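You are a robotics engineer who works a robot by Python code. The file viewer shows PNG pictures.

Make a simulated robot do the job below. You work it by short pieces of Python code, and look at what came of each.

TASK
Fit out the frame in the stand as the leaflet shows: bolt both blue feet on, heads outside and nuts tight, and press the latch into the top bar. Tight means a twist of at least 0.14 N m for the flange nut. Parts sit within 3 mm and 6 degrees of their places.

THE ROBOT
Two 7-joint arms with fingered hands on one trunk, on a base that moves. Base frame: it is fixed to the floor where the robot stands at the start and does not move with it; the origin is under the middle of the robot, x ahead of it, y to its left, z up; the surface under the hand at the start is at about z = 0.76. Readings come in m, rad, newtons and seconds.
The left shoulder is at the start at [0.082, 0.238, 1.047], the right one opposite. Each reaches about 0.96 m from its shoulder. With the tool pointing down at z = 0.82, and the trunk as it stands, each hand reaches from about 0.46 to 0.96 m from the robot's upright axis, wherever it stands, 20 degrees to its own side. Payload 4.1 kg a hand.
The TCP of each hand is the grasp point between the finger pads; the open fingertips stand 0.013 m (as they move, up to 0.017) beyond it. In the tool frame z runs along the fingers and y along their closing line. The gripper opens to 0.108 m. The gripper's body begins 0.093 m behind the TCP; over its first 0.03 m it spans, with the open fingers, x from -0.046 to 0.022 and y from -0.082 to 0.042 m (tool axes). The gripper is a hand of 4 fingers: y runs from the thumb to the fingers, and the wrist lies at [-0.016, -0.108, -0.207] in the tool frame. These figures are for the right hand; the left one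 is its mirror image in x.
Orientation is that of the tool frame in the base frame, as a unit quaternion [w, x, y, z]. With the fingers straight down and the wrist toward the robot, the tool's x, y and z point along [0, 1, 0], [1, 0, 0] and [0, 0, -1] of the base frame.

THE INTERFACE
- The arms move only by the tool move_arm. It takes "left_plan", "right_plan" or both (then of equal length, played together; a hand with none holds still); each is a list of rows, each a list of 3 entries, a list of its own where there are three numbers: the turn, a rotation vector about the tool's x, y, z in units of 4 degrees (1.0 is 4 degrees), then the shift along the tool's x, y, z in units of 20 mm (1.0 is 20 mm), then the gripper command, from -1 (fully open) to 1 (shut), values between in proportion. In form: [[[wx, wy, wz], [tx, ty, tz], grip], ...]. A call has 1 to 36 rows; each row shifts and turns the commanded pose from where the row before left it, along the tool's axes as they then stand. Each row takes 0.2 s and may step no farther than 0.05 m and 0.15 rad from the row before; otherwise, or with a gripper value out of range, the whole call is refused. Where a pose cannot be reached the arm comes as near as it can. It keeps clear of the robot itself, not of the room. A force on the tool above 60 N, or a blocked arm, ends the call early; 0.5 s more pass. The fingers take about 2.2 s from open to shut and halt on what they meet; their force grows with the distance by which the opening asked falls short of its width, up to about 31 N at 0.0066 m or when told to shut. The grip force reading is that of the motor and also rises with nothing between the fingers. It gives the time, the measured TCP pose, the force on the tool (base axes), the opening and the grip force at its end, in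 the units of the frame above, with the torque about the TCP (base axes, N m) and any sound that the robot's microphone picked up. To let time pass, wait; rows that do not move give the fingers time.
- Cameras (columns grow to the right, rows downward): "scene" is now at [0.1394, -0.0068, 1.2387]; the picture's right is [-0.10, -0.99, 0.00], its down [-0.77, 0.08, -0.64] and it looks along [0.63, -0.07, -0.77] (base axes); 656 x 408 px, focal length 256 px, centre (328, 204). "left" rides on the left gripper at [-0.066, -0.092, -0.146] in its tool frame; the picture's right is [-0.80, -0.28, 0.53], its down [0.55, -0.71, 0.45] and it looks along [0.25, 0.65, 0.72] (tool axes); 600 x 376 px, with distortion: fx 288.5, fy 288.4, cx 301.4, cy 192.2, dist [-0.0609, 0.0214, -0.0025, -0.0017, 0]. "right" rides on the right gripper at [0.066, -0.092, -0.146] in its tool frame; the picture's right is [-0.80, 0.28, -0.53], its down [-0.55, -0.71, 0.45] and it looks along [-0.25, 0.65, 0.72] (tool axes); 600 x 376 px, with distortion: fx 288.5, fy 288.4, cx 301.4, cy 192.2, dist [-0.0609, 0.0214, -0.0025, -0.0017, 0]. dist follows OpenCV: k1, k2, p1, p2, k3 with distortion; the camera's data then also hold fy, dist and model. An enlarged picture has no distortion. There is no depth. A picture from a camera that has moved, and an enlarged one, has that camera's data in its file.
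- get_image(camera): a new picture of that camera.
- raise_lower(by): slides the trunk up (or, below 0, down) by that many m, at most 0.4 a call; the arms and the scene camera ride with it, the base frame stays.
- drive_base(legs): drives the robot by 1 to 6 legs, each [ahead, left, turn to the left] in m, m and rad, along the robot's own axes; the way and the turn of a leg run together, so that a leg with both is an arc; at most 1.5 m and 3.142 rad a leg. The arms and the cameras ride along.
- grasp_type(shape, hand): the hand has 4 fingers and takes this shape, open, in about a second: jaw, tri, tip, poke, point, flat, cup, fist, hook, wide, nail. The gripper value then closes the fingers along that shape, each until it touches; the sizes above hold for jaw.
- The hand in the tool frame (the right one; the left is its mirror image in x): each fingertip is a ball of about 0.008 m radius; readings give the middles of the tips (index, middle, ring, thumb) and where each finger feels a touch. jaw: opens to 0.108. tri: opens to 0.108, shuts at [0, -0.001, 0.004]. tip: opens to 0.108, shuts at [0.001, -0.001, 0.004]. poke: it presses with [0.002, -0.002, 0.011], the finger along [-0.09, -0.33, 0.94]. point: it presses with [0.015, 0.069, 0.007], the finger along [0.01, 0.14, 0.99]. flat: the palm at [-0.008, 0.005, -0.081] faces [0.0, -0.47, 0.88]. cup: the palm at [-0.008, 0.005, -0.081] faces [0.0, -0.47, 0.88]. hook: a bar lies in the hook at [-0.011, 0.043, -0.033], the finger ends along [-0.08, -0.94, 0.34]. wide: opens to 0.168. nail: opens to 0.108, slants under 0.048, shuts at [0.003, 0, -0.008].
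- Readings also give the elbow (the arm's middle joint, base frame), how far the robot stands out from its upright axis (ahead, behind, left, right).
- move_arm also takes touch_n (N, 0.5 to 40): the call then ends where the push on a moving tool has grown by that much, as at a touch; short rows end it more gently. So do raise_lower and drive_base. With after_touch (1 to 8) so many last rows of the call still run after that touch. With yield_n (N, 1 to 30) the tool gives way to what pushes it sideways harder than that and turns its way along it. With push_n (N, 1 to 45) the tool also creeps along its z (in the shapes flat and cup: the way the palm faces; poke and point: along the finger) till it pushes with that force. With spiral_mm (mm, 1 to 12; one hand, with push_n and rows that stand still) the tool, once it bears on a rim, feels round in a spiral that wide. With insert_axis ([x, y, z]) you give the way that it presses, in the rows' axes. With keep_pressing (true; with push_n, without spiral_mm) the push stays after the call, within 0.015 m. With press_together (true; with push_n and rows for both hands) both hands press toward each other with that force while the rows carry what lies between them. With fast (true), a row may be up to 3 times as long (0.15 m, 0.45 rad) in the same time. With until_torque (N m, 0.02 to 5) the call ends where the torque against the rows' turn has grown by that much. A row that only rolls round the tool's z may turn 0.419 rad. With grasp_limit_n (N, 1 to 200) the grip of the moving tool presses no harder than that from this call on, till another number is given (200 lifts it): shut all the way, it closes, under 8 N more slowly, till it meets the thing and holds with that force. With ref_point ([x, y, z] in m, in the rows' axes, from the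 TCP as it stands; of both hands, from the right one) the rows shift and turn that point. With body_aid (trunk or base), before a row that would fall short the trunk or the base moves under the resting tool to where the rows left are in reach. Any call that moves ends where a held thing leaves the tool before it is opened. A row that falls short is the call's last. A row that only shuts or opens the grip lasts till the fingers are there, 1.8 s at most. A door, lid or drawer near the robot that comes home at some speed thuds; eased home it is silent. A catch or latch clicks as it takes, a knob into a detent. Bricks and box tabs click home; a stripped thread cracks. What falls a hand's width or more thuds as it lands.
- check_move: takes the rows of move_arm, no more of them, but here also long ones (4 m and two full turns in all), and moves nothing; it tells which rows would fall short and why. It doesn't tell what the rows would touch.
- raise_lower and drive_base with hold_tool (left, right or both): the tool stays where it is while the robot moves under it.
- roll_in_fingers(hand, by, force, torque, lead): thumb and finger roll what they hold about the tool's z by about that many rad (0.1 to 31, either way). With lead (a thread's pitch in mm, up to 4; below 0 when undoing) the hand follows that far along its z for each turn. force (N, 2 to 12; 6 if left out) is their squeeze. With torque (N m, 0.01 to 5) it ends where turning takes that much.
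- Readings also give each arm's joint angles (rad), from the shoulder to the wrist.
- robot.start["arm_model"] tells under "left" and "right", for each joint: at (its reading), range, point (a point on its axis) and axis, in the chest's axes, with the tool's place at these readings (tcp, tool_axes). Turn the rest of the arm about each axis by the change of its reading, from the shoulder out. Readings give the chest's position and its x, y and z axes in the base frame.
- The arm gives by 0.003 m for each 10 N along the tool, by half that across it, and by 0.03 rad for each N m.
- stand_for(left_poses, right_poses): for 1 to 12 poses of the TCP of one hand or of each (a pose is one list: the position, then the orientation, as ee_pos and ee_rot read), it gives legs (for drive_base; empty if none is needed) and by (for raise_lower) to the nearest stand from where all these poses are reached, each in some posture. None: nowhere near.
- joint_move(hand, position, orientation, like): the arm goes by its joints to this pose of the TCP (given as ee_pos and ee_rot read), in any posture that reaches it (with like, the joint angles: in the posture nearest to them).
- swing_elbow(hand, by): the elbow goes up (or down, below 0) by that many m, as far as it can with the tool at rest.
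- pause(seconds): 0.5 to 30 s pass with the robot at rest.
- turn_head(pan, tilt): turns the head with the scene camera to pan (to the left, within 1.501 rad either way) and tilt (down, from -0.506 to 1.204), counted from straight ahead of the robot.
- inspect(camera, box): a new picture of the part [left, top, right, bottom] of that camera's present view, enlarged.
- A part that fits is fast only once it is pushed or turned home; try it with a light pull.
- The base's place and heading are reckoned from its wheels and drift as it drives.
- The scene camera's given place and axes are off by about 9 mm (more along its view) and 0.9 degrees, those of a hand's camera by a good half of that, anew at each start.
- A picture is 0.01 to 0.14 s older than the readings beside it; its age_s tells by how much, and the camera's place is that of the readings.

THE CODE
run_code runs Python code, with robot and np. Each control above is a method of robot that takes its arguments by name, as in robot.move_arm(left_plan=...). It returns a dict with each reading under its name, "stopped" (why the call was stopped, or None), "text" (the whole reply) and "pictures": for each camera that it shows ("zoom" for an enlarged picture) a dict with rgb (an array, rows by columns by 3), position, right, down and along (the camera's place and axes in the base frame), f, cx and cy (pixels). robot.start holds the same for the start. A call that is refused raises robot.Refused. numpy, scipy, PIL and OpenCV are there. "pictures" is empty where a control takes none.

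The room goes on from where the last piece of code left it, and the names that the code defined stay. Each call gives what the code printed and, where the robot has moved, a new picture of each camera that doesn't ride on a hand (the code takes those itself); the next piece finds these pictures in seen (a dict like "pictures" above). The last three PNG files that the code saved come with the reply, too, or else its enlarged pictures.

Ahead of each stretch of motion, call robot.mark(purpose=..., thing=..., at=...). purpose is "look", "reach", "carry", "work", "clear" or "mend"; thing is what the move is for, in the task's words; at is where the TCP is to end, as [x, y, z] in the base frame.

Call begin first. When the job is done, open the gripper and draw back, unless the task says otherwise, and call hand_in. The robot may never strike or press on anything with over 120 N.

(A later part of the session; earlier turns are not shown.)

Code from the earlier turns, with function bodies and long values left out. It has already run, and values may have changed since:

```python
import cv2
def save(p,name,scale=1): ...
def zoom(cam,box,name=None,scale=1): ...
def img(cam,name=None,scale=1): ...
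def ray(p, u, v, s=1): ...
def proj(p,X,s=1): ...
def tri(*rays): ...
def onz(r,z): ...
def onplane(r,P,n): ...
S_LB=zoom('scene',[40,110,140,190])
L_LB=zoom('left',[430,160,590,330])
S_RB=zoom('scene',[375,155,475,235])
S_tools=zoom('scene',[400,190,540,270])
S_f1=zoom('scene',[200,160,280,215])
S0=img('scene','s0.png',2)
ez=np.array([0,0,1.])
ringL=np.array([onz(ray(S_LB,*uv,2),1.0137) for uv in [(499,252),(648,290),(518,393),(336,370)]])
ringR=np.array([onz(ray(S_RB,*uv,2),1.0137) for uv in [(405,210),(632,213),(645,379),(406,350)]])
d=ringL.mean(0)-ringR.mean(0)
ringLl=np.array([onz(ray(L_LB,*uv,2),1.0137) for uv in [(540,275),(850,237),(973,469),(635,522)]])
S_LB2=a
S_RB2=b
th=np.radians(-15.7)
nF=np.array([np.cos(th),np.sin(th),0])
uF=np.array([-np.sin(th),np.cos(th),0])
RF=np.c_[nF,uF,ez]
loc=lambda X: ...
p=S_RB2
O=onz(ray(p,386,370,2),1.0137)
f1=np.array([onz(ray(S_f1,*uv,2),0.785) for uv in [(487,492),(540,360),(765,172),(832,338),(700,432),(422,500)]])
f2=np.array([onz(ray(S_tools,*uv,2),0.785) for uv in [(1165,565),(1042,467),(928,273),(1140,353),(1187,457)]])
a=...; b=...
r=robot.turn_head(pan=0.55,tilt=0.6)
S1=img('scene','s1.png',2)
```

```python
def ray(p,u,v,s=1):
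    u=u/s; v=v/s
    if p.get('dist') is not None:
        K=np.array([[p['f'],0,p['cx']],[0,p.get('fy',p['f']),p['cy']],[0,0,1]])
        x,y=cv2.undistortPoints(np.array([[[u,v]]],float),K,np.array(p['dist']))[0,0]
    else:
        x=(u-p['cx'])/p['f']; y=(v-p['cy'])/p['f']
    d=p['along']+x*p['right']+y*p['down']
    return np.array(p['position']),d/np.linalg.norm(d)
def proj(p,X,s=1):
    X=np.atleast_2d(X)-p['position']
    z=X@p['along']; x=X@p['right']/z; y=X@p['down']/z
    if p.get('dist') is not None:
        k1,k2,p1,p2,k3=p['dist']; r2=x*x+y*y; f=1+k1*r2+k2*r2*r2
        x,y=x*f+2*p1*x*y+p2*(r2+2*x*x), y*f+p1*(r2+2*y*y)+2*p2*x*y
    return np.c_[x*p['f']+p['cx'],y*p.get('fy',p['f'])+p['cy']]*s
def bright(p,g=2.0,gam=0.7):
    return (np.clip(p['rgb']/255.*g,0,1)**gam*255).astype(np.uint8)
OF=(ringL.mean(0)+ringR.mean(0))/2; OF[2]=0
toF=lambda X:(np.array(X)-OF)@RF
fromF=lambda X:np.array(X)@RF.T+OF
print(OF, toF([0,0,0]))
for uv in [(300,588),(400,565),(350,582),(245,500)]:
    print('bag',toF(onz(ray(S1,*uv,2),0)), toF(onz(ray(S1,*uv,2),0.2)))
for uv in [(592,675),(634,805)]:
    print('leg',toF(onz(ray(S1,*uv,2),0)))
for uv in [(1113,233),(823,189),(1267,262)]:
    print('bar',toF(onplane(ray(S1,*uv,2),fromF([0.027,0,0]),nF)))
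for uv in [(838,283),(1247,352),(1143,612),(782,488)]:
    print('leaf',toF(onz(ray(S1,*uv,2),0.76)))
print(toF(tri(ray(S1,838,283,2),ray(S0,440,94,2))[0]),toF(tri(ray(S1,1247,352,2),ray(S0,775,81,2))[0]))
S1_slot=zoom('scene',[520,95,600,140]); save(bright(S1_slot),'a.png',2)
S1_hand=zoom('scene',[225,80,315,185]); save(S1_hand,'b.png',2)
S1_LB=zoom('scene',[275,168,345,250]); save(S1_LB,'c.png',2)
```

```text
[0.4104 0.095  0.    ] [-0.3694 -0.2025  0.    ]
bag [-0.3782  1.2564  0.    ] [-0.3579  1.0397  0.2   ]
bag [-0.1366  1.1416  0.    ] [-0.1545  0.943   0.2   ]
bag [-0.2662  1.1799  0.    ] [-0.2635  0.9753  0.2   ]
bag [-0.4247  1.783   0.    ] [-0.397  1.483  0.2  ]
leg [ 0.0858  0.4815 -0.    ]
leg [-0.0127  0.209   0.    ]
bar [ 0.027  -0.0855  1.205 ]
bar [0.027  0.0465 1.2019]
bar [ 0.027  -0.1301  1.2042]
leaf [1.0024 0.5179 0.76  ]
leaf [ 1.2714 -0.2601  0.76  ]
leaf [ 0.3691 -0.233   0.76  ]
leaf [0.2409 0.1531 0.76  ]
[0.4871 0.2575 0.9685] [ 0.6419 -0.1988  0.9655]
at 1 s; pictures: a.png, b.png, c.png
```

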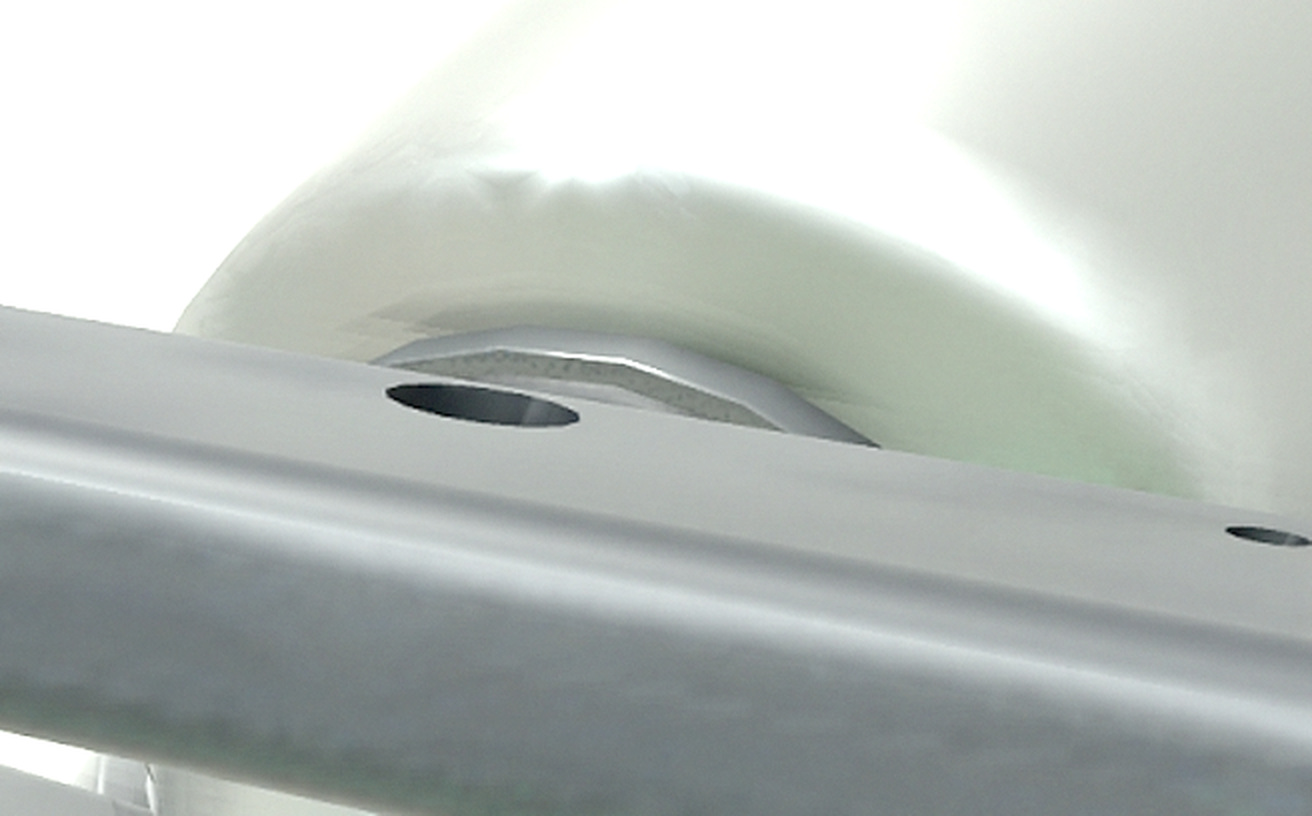

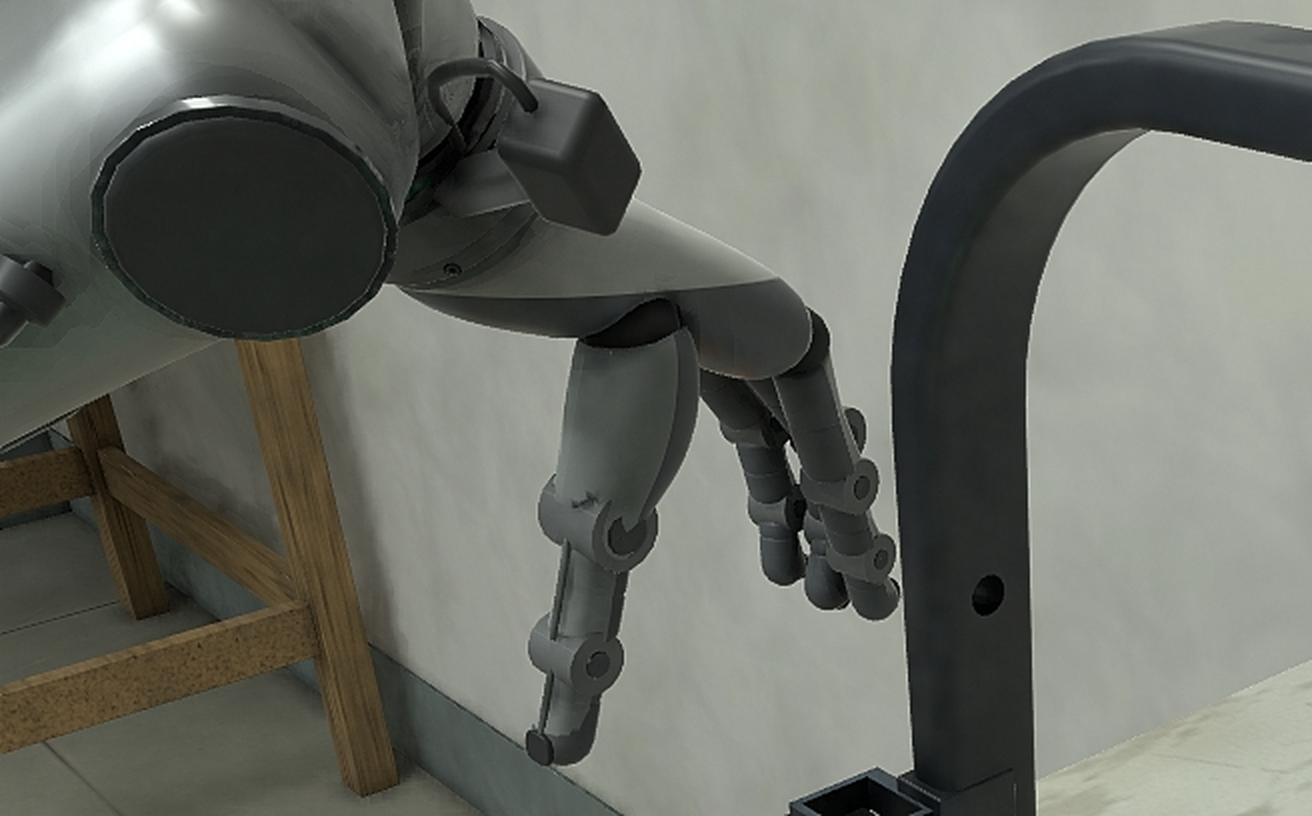

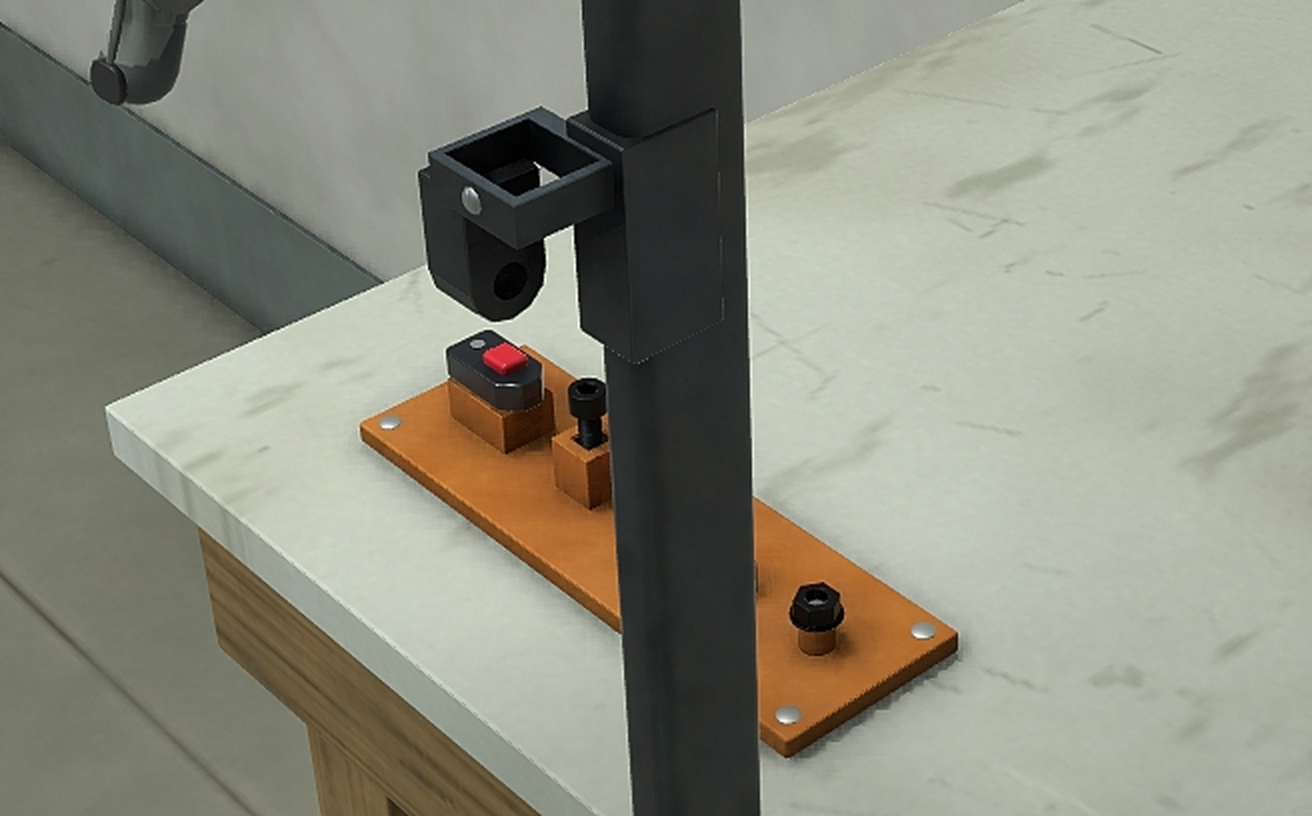

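```python
lib=r'''
import numpy as np, cv2
from scipy.spatial.transform import Rotation as R
from scipy.optimize import least_squares
AM=robot.start['arm_model']
ex,ey,ez=np.eye(3)
def unit(v): v=np.array(v,float); return v/np.linalg.norm(v)
def q2R(q): return R.from_quat([q[1],q[2],q[3],q[0]]).as_matrix()
def R2q(M): x,y,z,w=R.from_matrix(M).as_quat(); return [float(w),float(x),float(y),float(z)]
def rv(v): return R.from_rotvec(np.array(v,float)).as_matrix()
def rot(ax,deg): return rv(unit(ax)*np.radians(deg))
def rvec(M): return R.from_matrix(M).as_rotvec()
def yz(y,z):
    z=unit(z); y=np.array(y,float); y=unit(y-z*(y@z)); return np.c_[np.cross(y,z),y,z]
def _rod(a,t):
    K=np.array([[0,-a[2],a[1]],[a[2],0,-a[0]],[-a[1],a[0],0]]); return np.eye(3)+np.sin(t)*K+(1-np.cos(t))*K@K
MOD={}
for h in ('left','right'):
    m=AM[h]; U,_,Vt=np.linalg.svd(np.array(m['tool_axes']).T)
    MOD[h]=dict(at=np.array(m['at']),rng=np.array(m['range']),P=np.array(m['point']),A=np.array([unit(a) for a in m['axis']]),tcp=np.array(m['tcp']),Rt=U@Vt)
def fk(h,q,chest):
    m=MOD[h]; Rr=chest[1].copy(); t=chest[0].copy(); P=[];A=[]
    for i in range(7):
        P.append(Rr@m['P'][i]+t); A.append(Rr@m['A'][i])
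        Ri=_rod(m['A'][i],q[i]-m['at'][i]); t=t+Rr@(m['P'][i]-Ri@m['P'][i]); Rr=Rr@Ri
    return Rr@m['tcp']+t, Rr@m['Rt'], np.array(P), np.array(A)
def ik(h,p,M,chest,q0,it=60,pull=None):
    q=np.array(q0,float); rng=MOD[h]['rng']
    for k in range(it):
        x,Rt,P,A=fk(h,q,chest); e=np.r_[p-x,0.3*rvec(M@Rt.T)]
        if np.linalg.norm(e)<2e-4 and (pull is None or k>it//2): break
        J=np.r_[np.cross(A,x-P).T,0.3*A.T]
        w=np.ones(7)
        for _ in range(2):
            Jw=J*w; dq=w*(Jw.T@np.linalg.solve(Jw@Jw.T+2e-4*np.eye(6),e))
            bad=((q+dq<rng[:,0]+0.02)&(dq<0))|((q+dq>rng[:,1]-0.02)&(dq>0))
            if not bad.any(): break
            w[bad]=0.02
        if pull is not None and k<it//2:
            N=np.eye(7)-np.linalg.pinv(J)@J; dq=dq+0.3*N@(pull-q)
        s=np.abs(dq).max()
        if s>0.4: dq*=0.4/s
        q=np.clip(q+dq,rng[:,0]+0.02,rng[:,1]-0.02)
    x,Rt,P,A=fk(h,q,chest)
    return q,np.linalg.norm(np.r_[p-x,0.3*rvec(M@Rt.T)])
def margin(h,q): r=MOD[h]['rng']; return np.minimum(q-r[:,0],r[:,1]-q).min()
def seg(a,b,r0,r1=None,n=5):
    r1=r0 if r1 is None else r1
    t=np.linspace(0,1,n)[:,None]; return np.c_[np.array(a)*(1-t)+np.array(b)*t, r0*(1-t)+r1*t]
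def hand_spheres(h,gap=0.108,used=3,fingers=True):
    S=[seg([-0.012,0.005,-0.09],[-0.016,-0.075,-0.165],0.036,0.04,4),seg([0.01,0.025,-0.08],[-0.035,0.025,-0.08],0.016,n=3),
       np.array([[0.069,-0.100,-0.155,0.031]]),seg([0.02,-0.095,-0.165],[0.05,-0.1,-0.16],0.015,n=2)]
    if fingers:
        for i,x in enumerate([0.009,-0.01,-0.028]):
            y=(gap/2+0.008) if i<used else 0.062
            ym=0.04+0.35*(y-0.008)
            S+=[seg([x+0.003,0.028,-0.075],[x,ym,-0.035],0.011,0.011,3),seg([x,ym,-0.035],[x,y,0.004],0.011,0.008,5)]
        y=-(gap/2+0.008); ym=-0.035+0.35*(y+0.008)
        S+=[seg([0.0,-0.025,-0.09],[0,ym,-0.05],0.018,0.013,3),seg([0,ym,-0.05],[0,y,0.003],0.012,0.008,6)]
    S=np.vstack(S)
    if h=='left': S[:,0]*=-1
    return S
def place(S,p,M): return np.c_[S[:,:3]@M.T+p,S[:,3]]
def arm_spheres(h,q,chest):
    x,Rt,P,A=fk(h,q,chest)
    w=x+Rt@np.array([-0.016 if h=='right' else 0.016,-0.108,-0.207])
    w6=P[5]+A[5]*((w-P[5])@A[5])
    return np.vstack([seg(P[1],P[3],0.065,0.06,7),seg(P[3],P[4],0.06,0.055,3),seg(P[4],P[5],0.052,0.05,6),seg(w6-0.05*A[5],w6+0.05*A[5],0.048,n=3),seg(w6,P[6],0.045,n=2)])
def boxd(S,lo,hi):
    d=np.maximum(np.array(lo)-S[:,:3],S[:,:3]-np.array(hi))
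    return np.linalg.norm(np.maximum(d,0),axis=1)+np.minimum(d.max(1),0)-S[:,3]
BOX={'legL':([0.011,0.218,0],[0.048,0.237,1.2]),'legR':([0.011,-0.237,0],[0.048,-0.218,1.2]),'bar':([0.011,-0.237,1.183],[0.048,0.237,1.206]),
 'brL':([-0.013,0.218,0.972],[0.04,0.257,1.02]),'brR':([-0.013,-0.257,0.972],[0.04,-0.218,1.02]),
 'clL':([-0.03,0.19,0.0],[0.07,0.265,0.745]),'clR':([-0.03,-0.265,0.0],[0.07,-0.19,0.745]),
 'table':([0.045,-1.6,0],[0.68,0.57,0.757]),'wall':([0.66,-3,0],[2,3,3])}
LEAF=np.array([[0.24+0.13*a+0.16*b,0.153-0.386*a+0.055*b,0.76+0.27*b] for a in np.linspace(0,1,22) for b in np.linspace(0,1,16)])
def clear(S,skip=()):
    out={k:boxd(S,*b).min() for k,b in BOX.items() if k not in skip}
    out['leaf']=(np.linalg.norm(S[:,None,:3]-LEAF[None],axis=2)-S[:,3:]).min()-0.005
    k=min(out,key=out.get); return round(float(out[k]),3),k
def sdist(A,B): return (np.linalg.norm(A[:,None,:3]-B[None,:,:3],axis=2)-A[:,3:]-B[:,3][None]).min()
def chest_at(n,u,hd,dz=0):
    Rz=rot(ez,hd); return (np.array([n,u,1.0423+dz])+Rz@np.array([0.0049,0.0017,0]), Rz@rot(ey,0.23))
def body_spheres(chest):
    S=np.vstack([seg([-0.02,0,-0.7],[-0.02,0,0.0],0.14,n=6),[[0.05,0,0.24,0.13]]]); return place(S,*chest)
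_rs=np.random.RandomState(0)
def sols(h,p,M,chest,N=30,skip=()):
    out=[]; rng=MOD[h]['rng']
    for i in range(N):
        q0=rng[:,0]+(rng[:,1]-rng[:,0])*(0.15+0.7*_rs.rand(7))
        q,e=ik(h,np.array(p,float),M,chest,q0)
        if e<1e-3:
            S=arm_spheres(h,q,chest); c=clear(S,skip); b=sdist(S[4:],body_spheres(chest))
            out.append((q,margin(h,q),c,b,fk(h,q,chest)[2][3]))
    out.sort(key=lambda o:-min(o[1]/0.5,o[2][0]/0.06,o[3]/0.04+0.3,1.5))
    return out
def show(o,k=3):
    if not o: print('   none')
    for q,m,c,b,el in o[:k]: print('  ',q.round(2),'m %.2f'%m,c,'body %.2f'%b,'elbow',el.round(2))
'''
open('lib.py','w').write(lib); exec(lib)
st=r
ch0=chest_at(*toF([-0.001,0.0008,0])[:2],15.7+0.11)
for h in ('left','right'):
    x,Rt,P,A=fk(h,np.array(st[h+'_joint angles']),ch0)
    print(h,x,toF(st[h+'_ee_pos']),P[3],toF(st[h+'_elbow']),P[5],clear(arm_spheres(h,np.array(st[h+'_joint angles']),ch0)),clear(place(hand_spheres(h),x,Rt)))
def footpose(f,sgn=1):
    a=unit(f[1]-f[2])@RF; return toF(f[0])-[0,0,0.0125], np.c_[np.cross(ez,a),ez,a]
F1=footpose(f1); F2=footpose(f2); print(F1,F2)
for nm,Fp,h,stands in [('f1',F1,'left',[(-0.42,0.25,0),(-0.42,0.35,-15),(-0.5,-0.2,0),(-0.45,-0.15,0)]),('f2',F2,'left',[(-0.5,-0.6,-10),(-0.45,-0.45,-30)]),('f1',F1,'right',[(-0.45,0.28,0),(-0.45,0.35,0)]),('f2',F2,'right',[(-0.55,-0.25,0),(-0.37,-0.2,15.7)])]:
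    p=Fp[0]+Fp[1]@[0.004,0,-0.041]; M=yz(Fp[1][:,0],-ez)
    for s in stands:
        print(nm,h,s); show(sols(h,p,M,chest_at(*s)),2)
```

```text
left [0.0277 0.3388 1.0277] [0.0328 0.3395 1.0246] [-0.3453  0.4341  1.0432] [-0.3431  0.4308  1.0461] [-0.0812  0.3243  1.2345] (0.069, 'legL') (0.03, 'legL')
right [ 0.2856 -0.0588  0.9876] [ 0.2887 -0.0598  0.9856] [ 0.1532 -0.4326  1.1565] [ 0.1554 -0.4344  1.1565] [ 0.1855 -0.1042  1.1944] (0.05, 'bar') (0.074, 'leaf')
(array([0.1271, 0.1315, 0.7725]), array([[-0.3757,  0.    , -0.9267],
       [-0.9267,  0.    ,  0.3757],
       [ 0.    ,  1.    ,  0.    ]])) (array([ 0.0939, -0.5185,  0.7725]), array([[ 0.216 ,  0.    , -0.9764],
       [-0.9764,  0.    , -0.216 ],
       [ 0.    ,  1.    , -0.    ]]))
f1 left (-0.42, 0.25, 0)
   [ 1.69  0.38 -1.95  1.18 -0.35  0.8   1.65] m 0.61 (0.062, 'leaf') body 0.22 elbow [0.05 0.47 1.1 ]
   [ 1.59  0.39 -1.77  1.13 -0.6   0.88  1.79] m 0.79 (0.056, 'leaf') body 0.23 elbow [0.06 0.49 1.07]
f1 left (-0.42, 0.35, -15)
   [ 1.71  0.51 -2.05  1.27 -0.26  0.65  1.72] m 0.52 (0.059, 'leaf') body 0.23 elbow [0.1  0.49 1.12]
   [ 1.67  0.52 -1.97  1.25 -0.39  0.68  1.8 ] m 0.60 (0.056, 'leaf') body 0.24 elbow [0.11 0.5  1.11]
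f1 left (-0.5, -0.2, 0)
   [1.7  0.15 2.3  1.26 1.46 1.85 0.16] m 0.16 (0.042, 'leaf') body 0.21 elbow [-0.03 -0.01  1.08]
   [1.77 0.23 2.47 1.25 1.32 1.73 0.18] m 0.09 (0.019, 'bar') body 0.21 elbow [-0.03  0.01  1.11]
f1 left (-0.45, -0.15, 0)
   [ 1.79  0.    2.35  1.15 -1.58 -1.82 -2.7 ] m 0.19 (0.026, 'bar') body 0.19 elbow [ 0.01 -0.02  1.1 ]
   [ 1.83 -0.    2.37  1.58  1.44  1.78  0.04] m 0.19 (0.011, 'bar') body 0.18 elbow [ 0.01 -0.03  1.11]
f2 left (-0.5, -0.6, -10)
   [ 1.92 -0.25  2.45  1.96  2.    1.66  0.58] m 0.12 (0.094, 'brR') body 0.14 elbow [-0.09 -0.64  1.1 ]
   [ 1.96 -0.21  2.52  1.96  1.96  1.59  0.55] m 0.04 (0.094, 'brR') body 0.13 elbow [-0.08 -0.64  1.12]
f2 left (-0.45, -0.45, -30)
   [ 1.85 -0.32  2.17  1.96 -0.98 -1.72 -2.13] m 0.08 (0.085, 'brR') body 0.13 elbow [-0.09 -0.64  1.08]
   [ 1.94 -0.28  2.51  2.29  2.18  1.65  0.6 ] m 0.05 (0.093, 'brR') body 0.13 elbow [-0.09 -0.64  1.11]
f1 right (-0.45, 0.28, 0)
   [ 1.58  0.62 -1.68  1.24 -1.53  1.86 -0.31] m 0.15 (0.031, 'bar') body 0.26 elbow [ 0.02 -0.04  1.09]
   [ 1.65  0.61 -1.81  1.24 -1.43  1.78 -0.31] m 0.23 (0.011, 'bar') body 0.25 elbow [ 0.02 -0.03  1.11]
f1 right (-0.45, 0.35, 0)
   [ 2.1  -0.33  2.54  1.65  0.65  1.01 -1.62] m 0.02 (0.006, 'legL') body 0.09 elbow [-0.07  0.36  1.14]
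   [ 1.66  0.75 -1.88  1.32 -1.45  1.72 -0.38] m 0.29 (-0.004, 'bar') body 0.26 elbow [-0.   -0.01  1.13]
f2 right (-0.55, -0.25, 0)
   [ 1.79  0.75 -2.09  1.31 -1.6   1.37 -0.92] m 0.47 (0.085, 'brR') body 0.25 elbow [-0.11 -0.6   1.17]
   [ 1.62  0.84 -1.85  1.73  1.33 -1.58  2.59] m 0.41 (0.096, 'brR') body 0.28 elbow [-0.11 -0.64  1.12]
f2 right (-0.37, -0.2, 15.7)
   [ 1.83  1.47 -2.22  2.2  -1.88  1.5  -0.46] m 0.32 (0.099, 'brR') body 0.29 elbow [ 0.03 -0.66  1.19]
   [ 1.07  1.55 -1.26  2.21 -1.98  1.82 -0.59] m 0.18 (0.094, 'brR') body 0.29 elbow [ 0.01 -0.71  1.1 ]
at 1 s; pictures: none, as the robot has not moved
```

```python
HL=np.array([-0.0017,0.2483,0.983]); HR=HL*[1,-1,1]
def Bpose(beta,sy):  # holder, in foot coords; sy=-1: thumb on +u
    z=np.array([np.cos(np.radians(beta)),0,np.sin(np.radians(beta))]); return np.array([-0.003,0,-0.052])-0.004*z, yz([0,sy,0],z)
for s in [(-0.6,0.28,0),(-0.7,0.25,0),(-0.65,0.1,0)]:
    ch=chest_at(*s); print('stand',s)
    for beta in (0,30):
      for sy in (-1,1):
        p,M=Bpose(beta,sy); print(' hold',beta,sy); show(sols('right',HL+p,M,ch,N=16),1)
    for a in (0,45,90,-45):
        M=rot(ey,a)@yz(ex,-ey); print(' bolt',a,M[:,1].round(1)); show(sols('left',HL+[0,0.03,0],M,ch,N=16),1)
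    for a in (-20,160):
        M=rot(ey,a)@yz(-ez,ey); print(' nut',a,M[:,1].round(1)); show(sols('right',HL+[0,-0.025,0],M,ch,N=16),1)
```

```text
stand (-0.6, 0.28, 0)
 hold 0 -1
   [ 2.27 -0.05 -2.28  1.76 -1.82  1.74  1.2 ] m 0.27 (0.136, 'brL') body 0.07 elbow [-0.23  0.26  1.23]
 hold 0 1
   [ 1.6   0.92 -2.08  2.27 -0.69 -1.2   0.75] m 0.25 (0.122, 'brL') body 0.21 elbow [-0.18 -0.15  1.12]
 hold 30 -1
   [ 0.35 -0.09 -0.77  1.92  1.38  1.44 -0.29] m 0.31 (0.109, 'clL') body 0.07 elbow [-0.38  0.11  0.69]
 hold 30 1
   [ 0.27  0.41 -0.49  1.98 -2.05 -0.02  0.67] m 0.54 (0.117, 'clL') body 0.18 elbow [-0.4  -0.09  0.71]
 bolt 0 [1. 0. 0.]
   [ 0.55  0.55 -0.3   1.9  -1.92  0.62 -1.9 ] m 0.61 (0.15, 'brL') body 0.23 elbow [-0.3   0.69  0.78]
 bolt 45 [ 0.7  0.  -0.7]
   [ 0.98  0.96 -0.77  1.87 -1.62  0.69 -1.03] m 0.65 (0.147, 'brL') body 0.30 elbow [-0.24  0.77  0.97]
 bolt 90 [ 0.  0. -1.]
   [ 1.21  0.97 -1.04  1.64 -0.99  0.96 -0.87] m 0.87 (0.143, 'brL') body 0.30 elbow [-0.21  0.75  1.03]
 bolt -45 [0.7 0.  0.7]
   [ 0.92  0.92 -0.99  1.73 -2.21 -0.49 -1.88] m 0.65 (0.123, 'table') body 0.29 elbow [-0.24  0.77  0.93]
 nut -20 [ 0.3  0.  -0.9]
   [ 1.07  1.12 -0.92  1.76 -1.11  0.84 -1.11] m 0.75 (0.072, 'bar') body 0.31 elbow [-0.26 -0.24  1.02]
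 nut 160 [-0.3  0.   0.9]
   [ 1.43  0.92 -1.95  1.6   0.93  1.54  0.22] m 0.47 (0.064, 'table') body 0.29 elbow [-0.18 -0.16  1.06]
stand (-0.7, 0.25, 0)
 hold 0 -1
   [ 2.12  0.   -2.26  1.43 -2.01  1.71  0.91] m 0.30 (0.136, 'brL') body 0.11 elbow [-0.29  0.2   1.2 ]
 hold 0 1
   [ 1.43  0.86 -1.77  1.94 -0.64 -0.87  0.68] m 0.57 (0.122, 'brL') body 0.29 elbow [-0.27 -0.17  1.06]
 hold 30 -1
   [ 0.59 -0.16 -0.62  1.55  1.45  1.43 -0.13] m 0.24 (0.109, 'clL') body 0.10 elbow [-0.41  0.11  0.74]
 hold 30 1
   [ 1.26  0.74 -1.73  1.66 -1.24 -1.08  0.73] m 0.83 (0.119, 'clL') body 0.28 elbow [-0.27 -0.15  0.99]
 bolt 0 [1. 0. 0.]
   [ 1.5   1.04 -1.69  1.56 -1.8  -0.41 -1.21] m 0.88 (0.15, 'brL') body 0.30 elbow [-0.3   0.71  1.11]
 bolt 45 [ 0.7  0.  -0.7]
   [ 1.47  1.08 -1.63  1.66 -0.29  0.24 -2.16] m 0.85 (0.147, 'brL') body 0.30 elbow [-0.31  0.73  1.1 ]
 bolt 90 [ 0.  0. -1.]
   [ 1.19  0.79 -0.87  1.21 -1.04  1.24 -1.07] m 0.77 (0.143, 'brL') body 0.28 elbow [-0.28  0.67  1.  ]
 bolt -45 [0.7 0.  0.7]
   [ 0.65  0.41 -0.43  1.4  -0.48  0.56  2.22] m 0.78 (0.099, 'table') body 0.21 elbow [-0.36  0.6   0.78]
 nut -20 [ 0.3  0.  -0.9]
   [ 1.06  0.78 -0.67  1.35 -1.31  1.12 -1.19] m 0.89 (0.073, 'bar') body 0.29 elbow [-0.29 -0.18  0.96]
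 nut 160 [-0.3  0.   0.9]
   [ 1.31  0.64 -1.68  1.03  0.83  1.57  0.55] m 0.43 (0.051, 'table') body 0.27 elbow [-0.25 -0.11  0.99]
stand (-0.65, 0.1, 0)
 hold 0 -1
   [ 2.18 -0.26 -2.23  1.48  1.37 -1.81 -2.02] m 0.14 (0.136, 'brL') body 0.07 elbow [-0.29  0.13  1.16]
 hold 0 1
   [ 0.9   0.28 -1.13  1.88 -0.42 -0.95 -0.3 ] m 0.64 (0.122, 'brL') body 0.20 elbow [-0.25 -0.17  0.82]
 hold 30 -1
   [ 0.92 -0.29 -0.97  1.18  1.68  1.9  -0.08] m 0.10 (0.109, 'clL') body 0.10 elbow [-0.31  0.04  0.82]
 hold 30 1
   [ 0.77  0.26 -1.07  1.56 -1.41 -0.6   0.17] m 0.66 (0.109, 'clL') body 0.19 elbow [-0.29 -0.17  0.78]
 bolt 0 [1. 0. 0.]
   [ 0.52  0.29  0.36  1.63 -1.7   1.24 -2.46] m 0.54 (0.15, 'brL') body 0.19 elbow [-0.35  0.44  0.74]
 bolt 45 [ 0.7  0.  -0.7]
   [ 0.84  1.24 -0.79  1.64 -0.89  0.71 -1.84] m 0.87 (0.147, 'brL') body 0.31 elbow [-0.37  0.66  1.  ]
 bolt 90 [ 0.  0. -1.]
   [ 1.21  1.22 -1.2   1.41 -0.62  1.18 -1.37] m 0.83 (0.143, 'brL') body 0.31 elbow [-0.32  0.63  1.07]
 bolt -45 [0.7 0.  0.7]
   [ 1.31  1.21 -1.68  1.44 -2.05 -1.1  -1.62] m 0.81 (0.128, 'table') body 0.31 elbow [-0.31  0.63  1.08]
 nut -20 [ 0.3  0.  -0.9]
   [ 0.99  0.29 -0.32  1.47 -1.91  1.38 -0.9 ] m 0.63 (0.072, 'bar') body 0.22 elbow [-0.22 -0.18  0.87]
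 nut 160 [-0.3  0.   0.9]
   [ 1.43  0.51 -1.78  1.27  1.01  1.36  0.26] m 0.64 (0.062, 'table') body 0.25 elbow [-0.18 -0.2   1.02]
at 1 s; pictures: none, as the robot has not moved
```

```python
robot.mark(purpose='reach',thing='blue foot',at=[0.596,0.165,0.773])
r=robot.grasp_type(shape='tip',hand='left'); print(r['left_fingertips'],r['left_finger_gap'])
r=robot.grasp_type(shape='tri',hand='right'); print(r['right_fingertips'],r['right_finger_gap'])
st=r
a=zoom('scene',[225,80,315,185],'a.png',2)
b=img('left','b.png',2)
c=img('right','c.png',2)
```

```text
[[-0.0003, 0.0607, 0.0031], [0.0088, -0.0043, -0.0499], [0.0275, -0.0085, -0.0535], [0.006, -0.0606, 0.0022]] 0.1007
[[0.0102, 0.0608, 0.0044], [-0.0102, 0.0614, 0.0042], [-0.0267, -0.0082, -0.0548], [-0.0075, -0.0609, 0.0019]] 0.1052
at 7 s; pictures: scene, a.png, b.png, c.png
```

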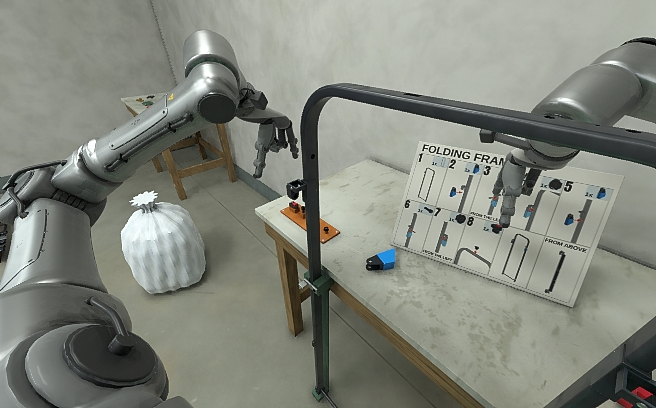

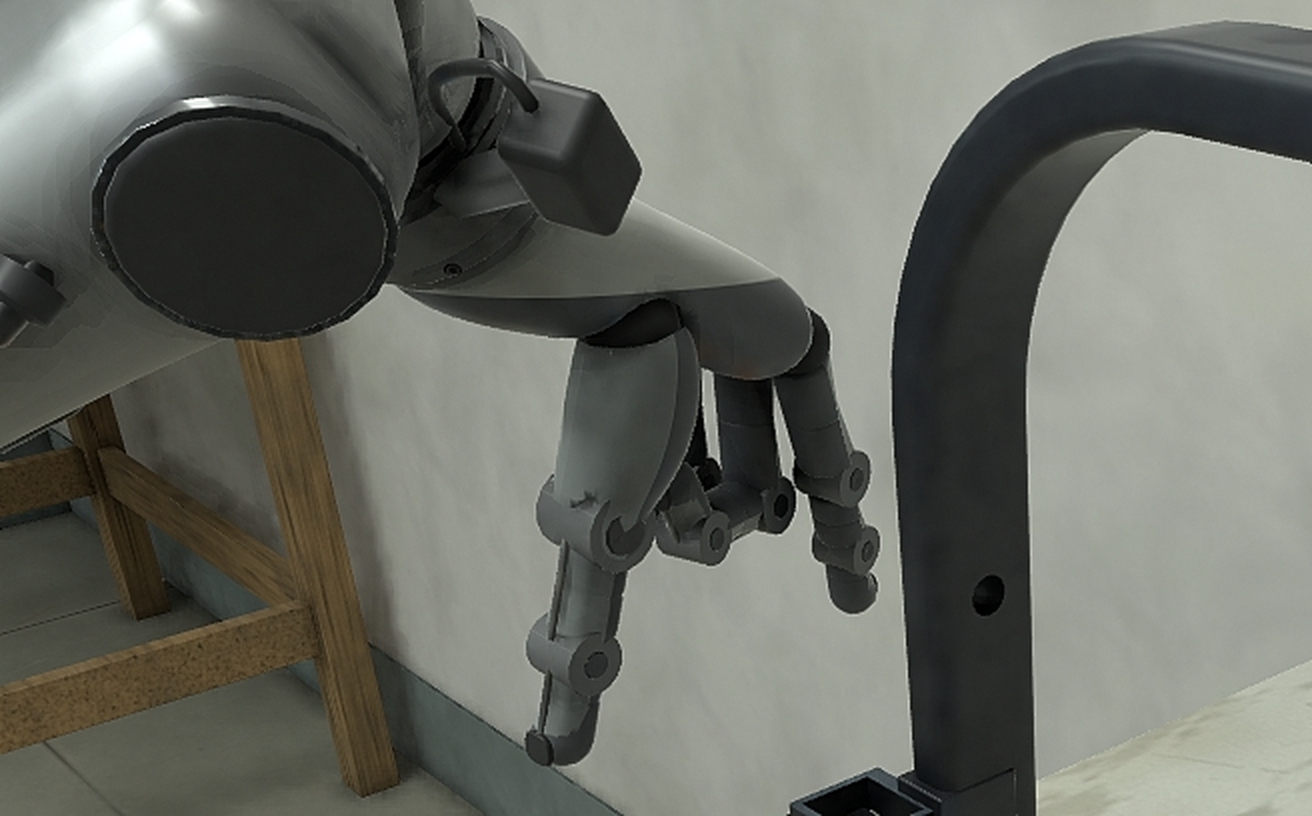

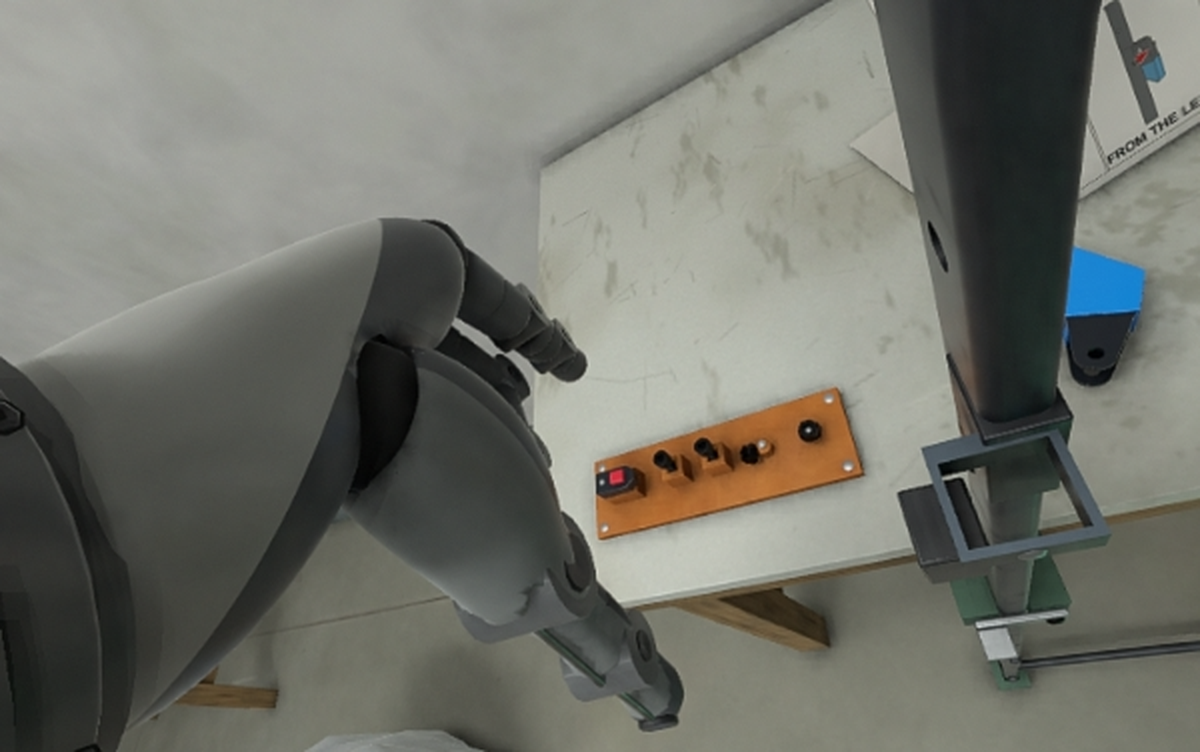

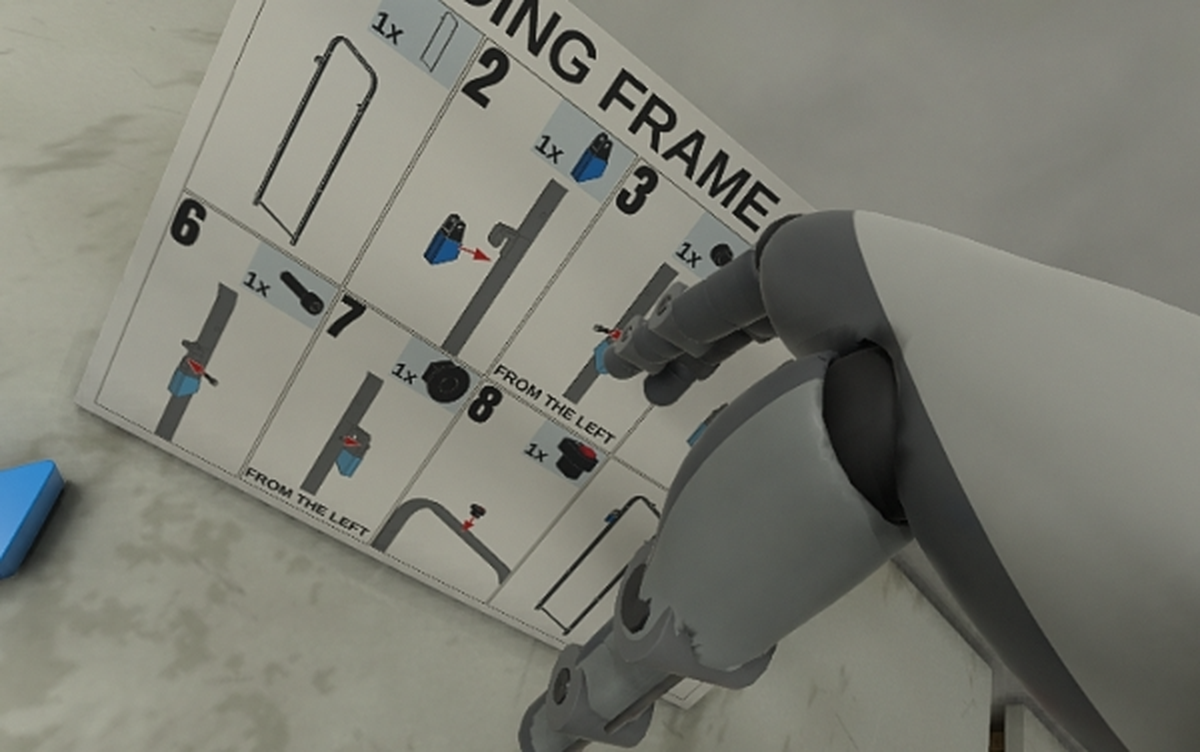

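```python
def tool(st,h): return np.array(st[h+'_ee_pos']), q2R(st[h+'_ee_rot'])
p,M=tool(st,'left')
print(proj(a,[p+M@np.array(t) for t in st['left_fingertips']],2))
for nm,uv,x in [('itip',(852,590),0),('iDIP',(865,550),-0.009),('iPIP',(852,477),-0.012),('iMCP',(810,340),-0.015),('mDIP',(713,537),0.001),('mPIP',(778,505),0.001),('tMCP',(628,538),-0.008),('tIP',(597,663),-0.004),('ttip',(570,740),0.006)]:
    X=onplane(ray(a,*uv,2),p+M[:,0]*x,M[:,0]); print(nm,((X-p)@M*1000).round(1))
print(np.linalg.norm(p-a['position'])/a['f']/2*1000,'mm/px')
p=F1[0]+F1[1]@[0.003,0,-0.034]; M=yz(-F1[1][:,0],-ez); print(p,M[:,1])
for s in [(-0.6,-0.08,0),(-0.55,-0.08,0),(-0.55,0.0,0),(-0.5,-0.1,0),(-0.5,0.05,0)]:
    print(s); show(sols('left',p,M,chest_at(*s)),3)
```

```text
[[880.7225 547.8437]
 [697.2489 438.1355]
 [633.8645 394.1494]
 [587.6705 693.929 ]]
itip [-0.  45.6 11.4]
iDIP [-9.  42.1 -4.8]
iPIP [-12.   34.9 -30.3]
iMCP [-15.   18.  -74.5]
mDIP [  1.  -11.1 -25.6]
mPIP [  1.   16.9 -25.3]
tMCP [ -8.  -51.5 -41.5]
tIP [ -4.  -64.9 -11.2]
ttip [  6.  -69.4  12. ]
0.2946370940528289 mm/px
[0.1575 0.1159 0.7725] [0.3757 0.9267 0.    ]
(-0.6, -0.08, 0)
   [ 1.85  0.51 -2.23  1.42  1.6  -1.21  2.39] m 0.33 (0.049, 'bar') body 0.21 elbow [-0.14  0.18  1.17]
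   [ 1.86  0.5  -2.26  1.42  1.62 -1.19  2.39] m 0.30 (0.047, 'bar') body 0.21 elbow [-0.14  0.18  1.17]
   [ 1.01 -0.19  0.23  1.02 -0.82 -1.76  1.2 ] m 0.22 (0.113, 'table') body 0.14 elbow [-0.21  0.04  0.85]
(-0.55, -0.08, 0)
   [ 1.86  0.62 -2.17  1.66  1.49 -1.28  2.54] m 0.40 (0.021, 'legL') body 0.22 elbow [-0.1   0.22  1.18]
   [ 0.88 -0.24  0.18  1.26 -0.87 -1.85  1.11] m 0.16 (0.09, 'table') body 0.12 elbow [-0.19  0.03  0.81]
   [ 0.88 -0.24  0.18  1.26 -0.87 -1.85  1.11] m 0.16 (0.09, 'table') body 0.12 elbow [-0.19  0.03  0.81]
(-0.55, 0.0, 0)
   [ 1.94  0.41 -2.23  1.55  1.68 -1.23  2.56] m 0.34 (0.017, 'bar') body 0.18 elbow [-0.09  0.21  1.19]
   [ 0.92 -0.3   0.07  1.15 -0.84 -1.9   1.27] m 0.10 (0.099, 'table') body 0.11 elbow [-0.19  0.08  0.83]
   [ 0.92 -0.29  0.05  1.15 -0.82 -1.91  1.28] m 0.09 (0.098, 'table') body 0.11 elbow [-0.19  0.08  0.83]
(-0.5, -0.1, 0)
   [ 0.76 -0.28  0.17  1.49 -0.95 -1.88  0.98] m 0.12 (0.071, 'table') body 0.10 elbow [-0.17  0.    0.79]
   [ 0.76 -0.27  0.15  1.49 -0.92 -1.9   0.99] m 0.11 (0.07, 'table') body 0.11 elbow [-0.17  0.01  0.78]
   [ 0.76 -0.25  0.13  1.49 -0.91 -1.91  1.  ] m 0.10 (0.069, 'table') body 0.11 elbow [-0.17  0.01  0.78]
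(-0.5, 0.05, 0)
   [ 2.05  0.3  -2.27  1.66  1.78 -1.17  2.69] m 0.30 (-0.011, 'bar') body 0.15 elbow [-0.06  0.21  1.22]
   [ 2.07  0.28 -2.29  1.66  1.81 -1.15  2.68] m 0.27 (-0.012, 'bar') body 0.15 elbow [-0.06  0.2   1.22]
   [ 1.89  0.42 -2.04  1.67  1.6  -1.4   2.72] m 0.29 (-0.03, 'legL') body 0.19 elbow [-0.04  0.27  1.18]
at 7 s; pictures: none, as the robot has not moved
```

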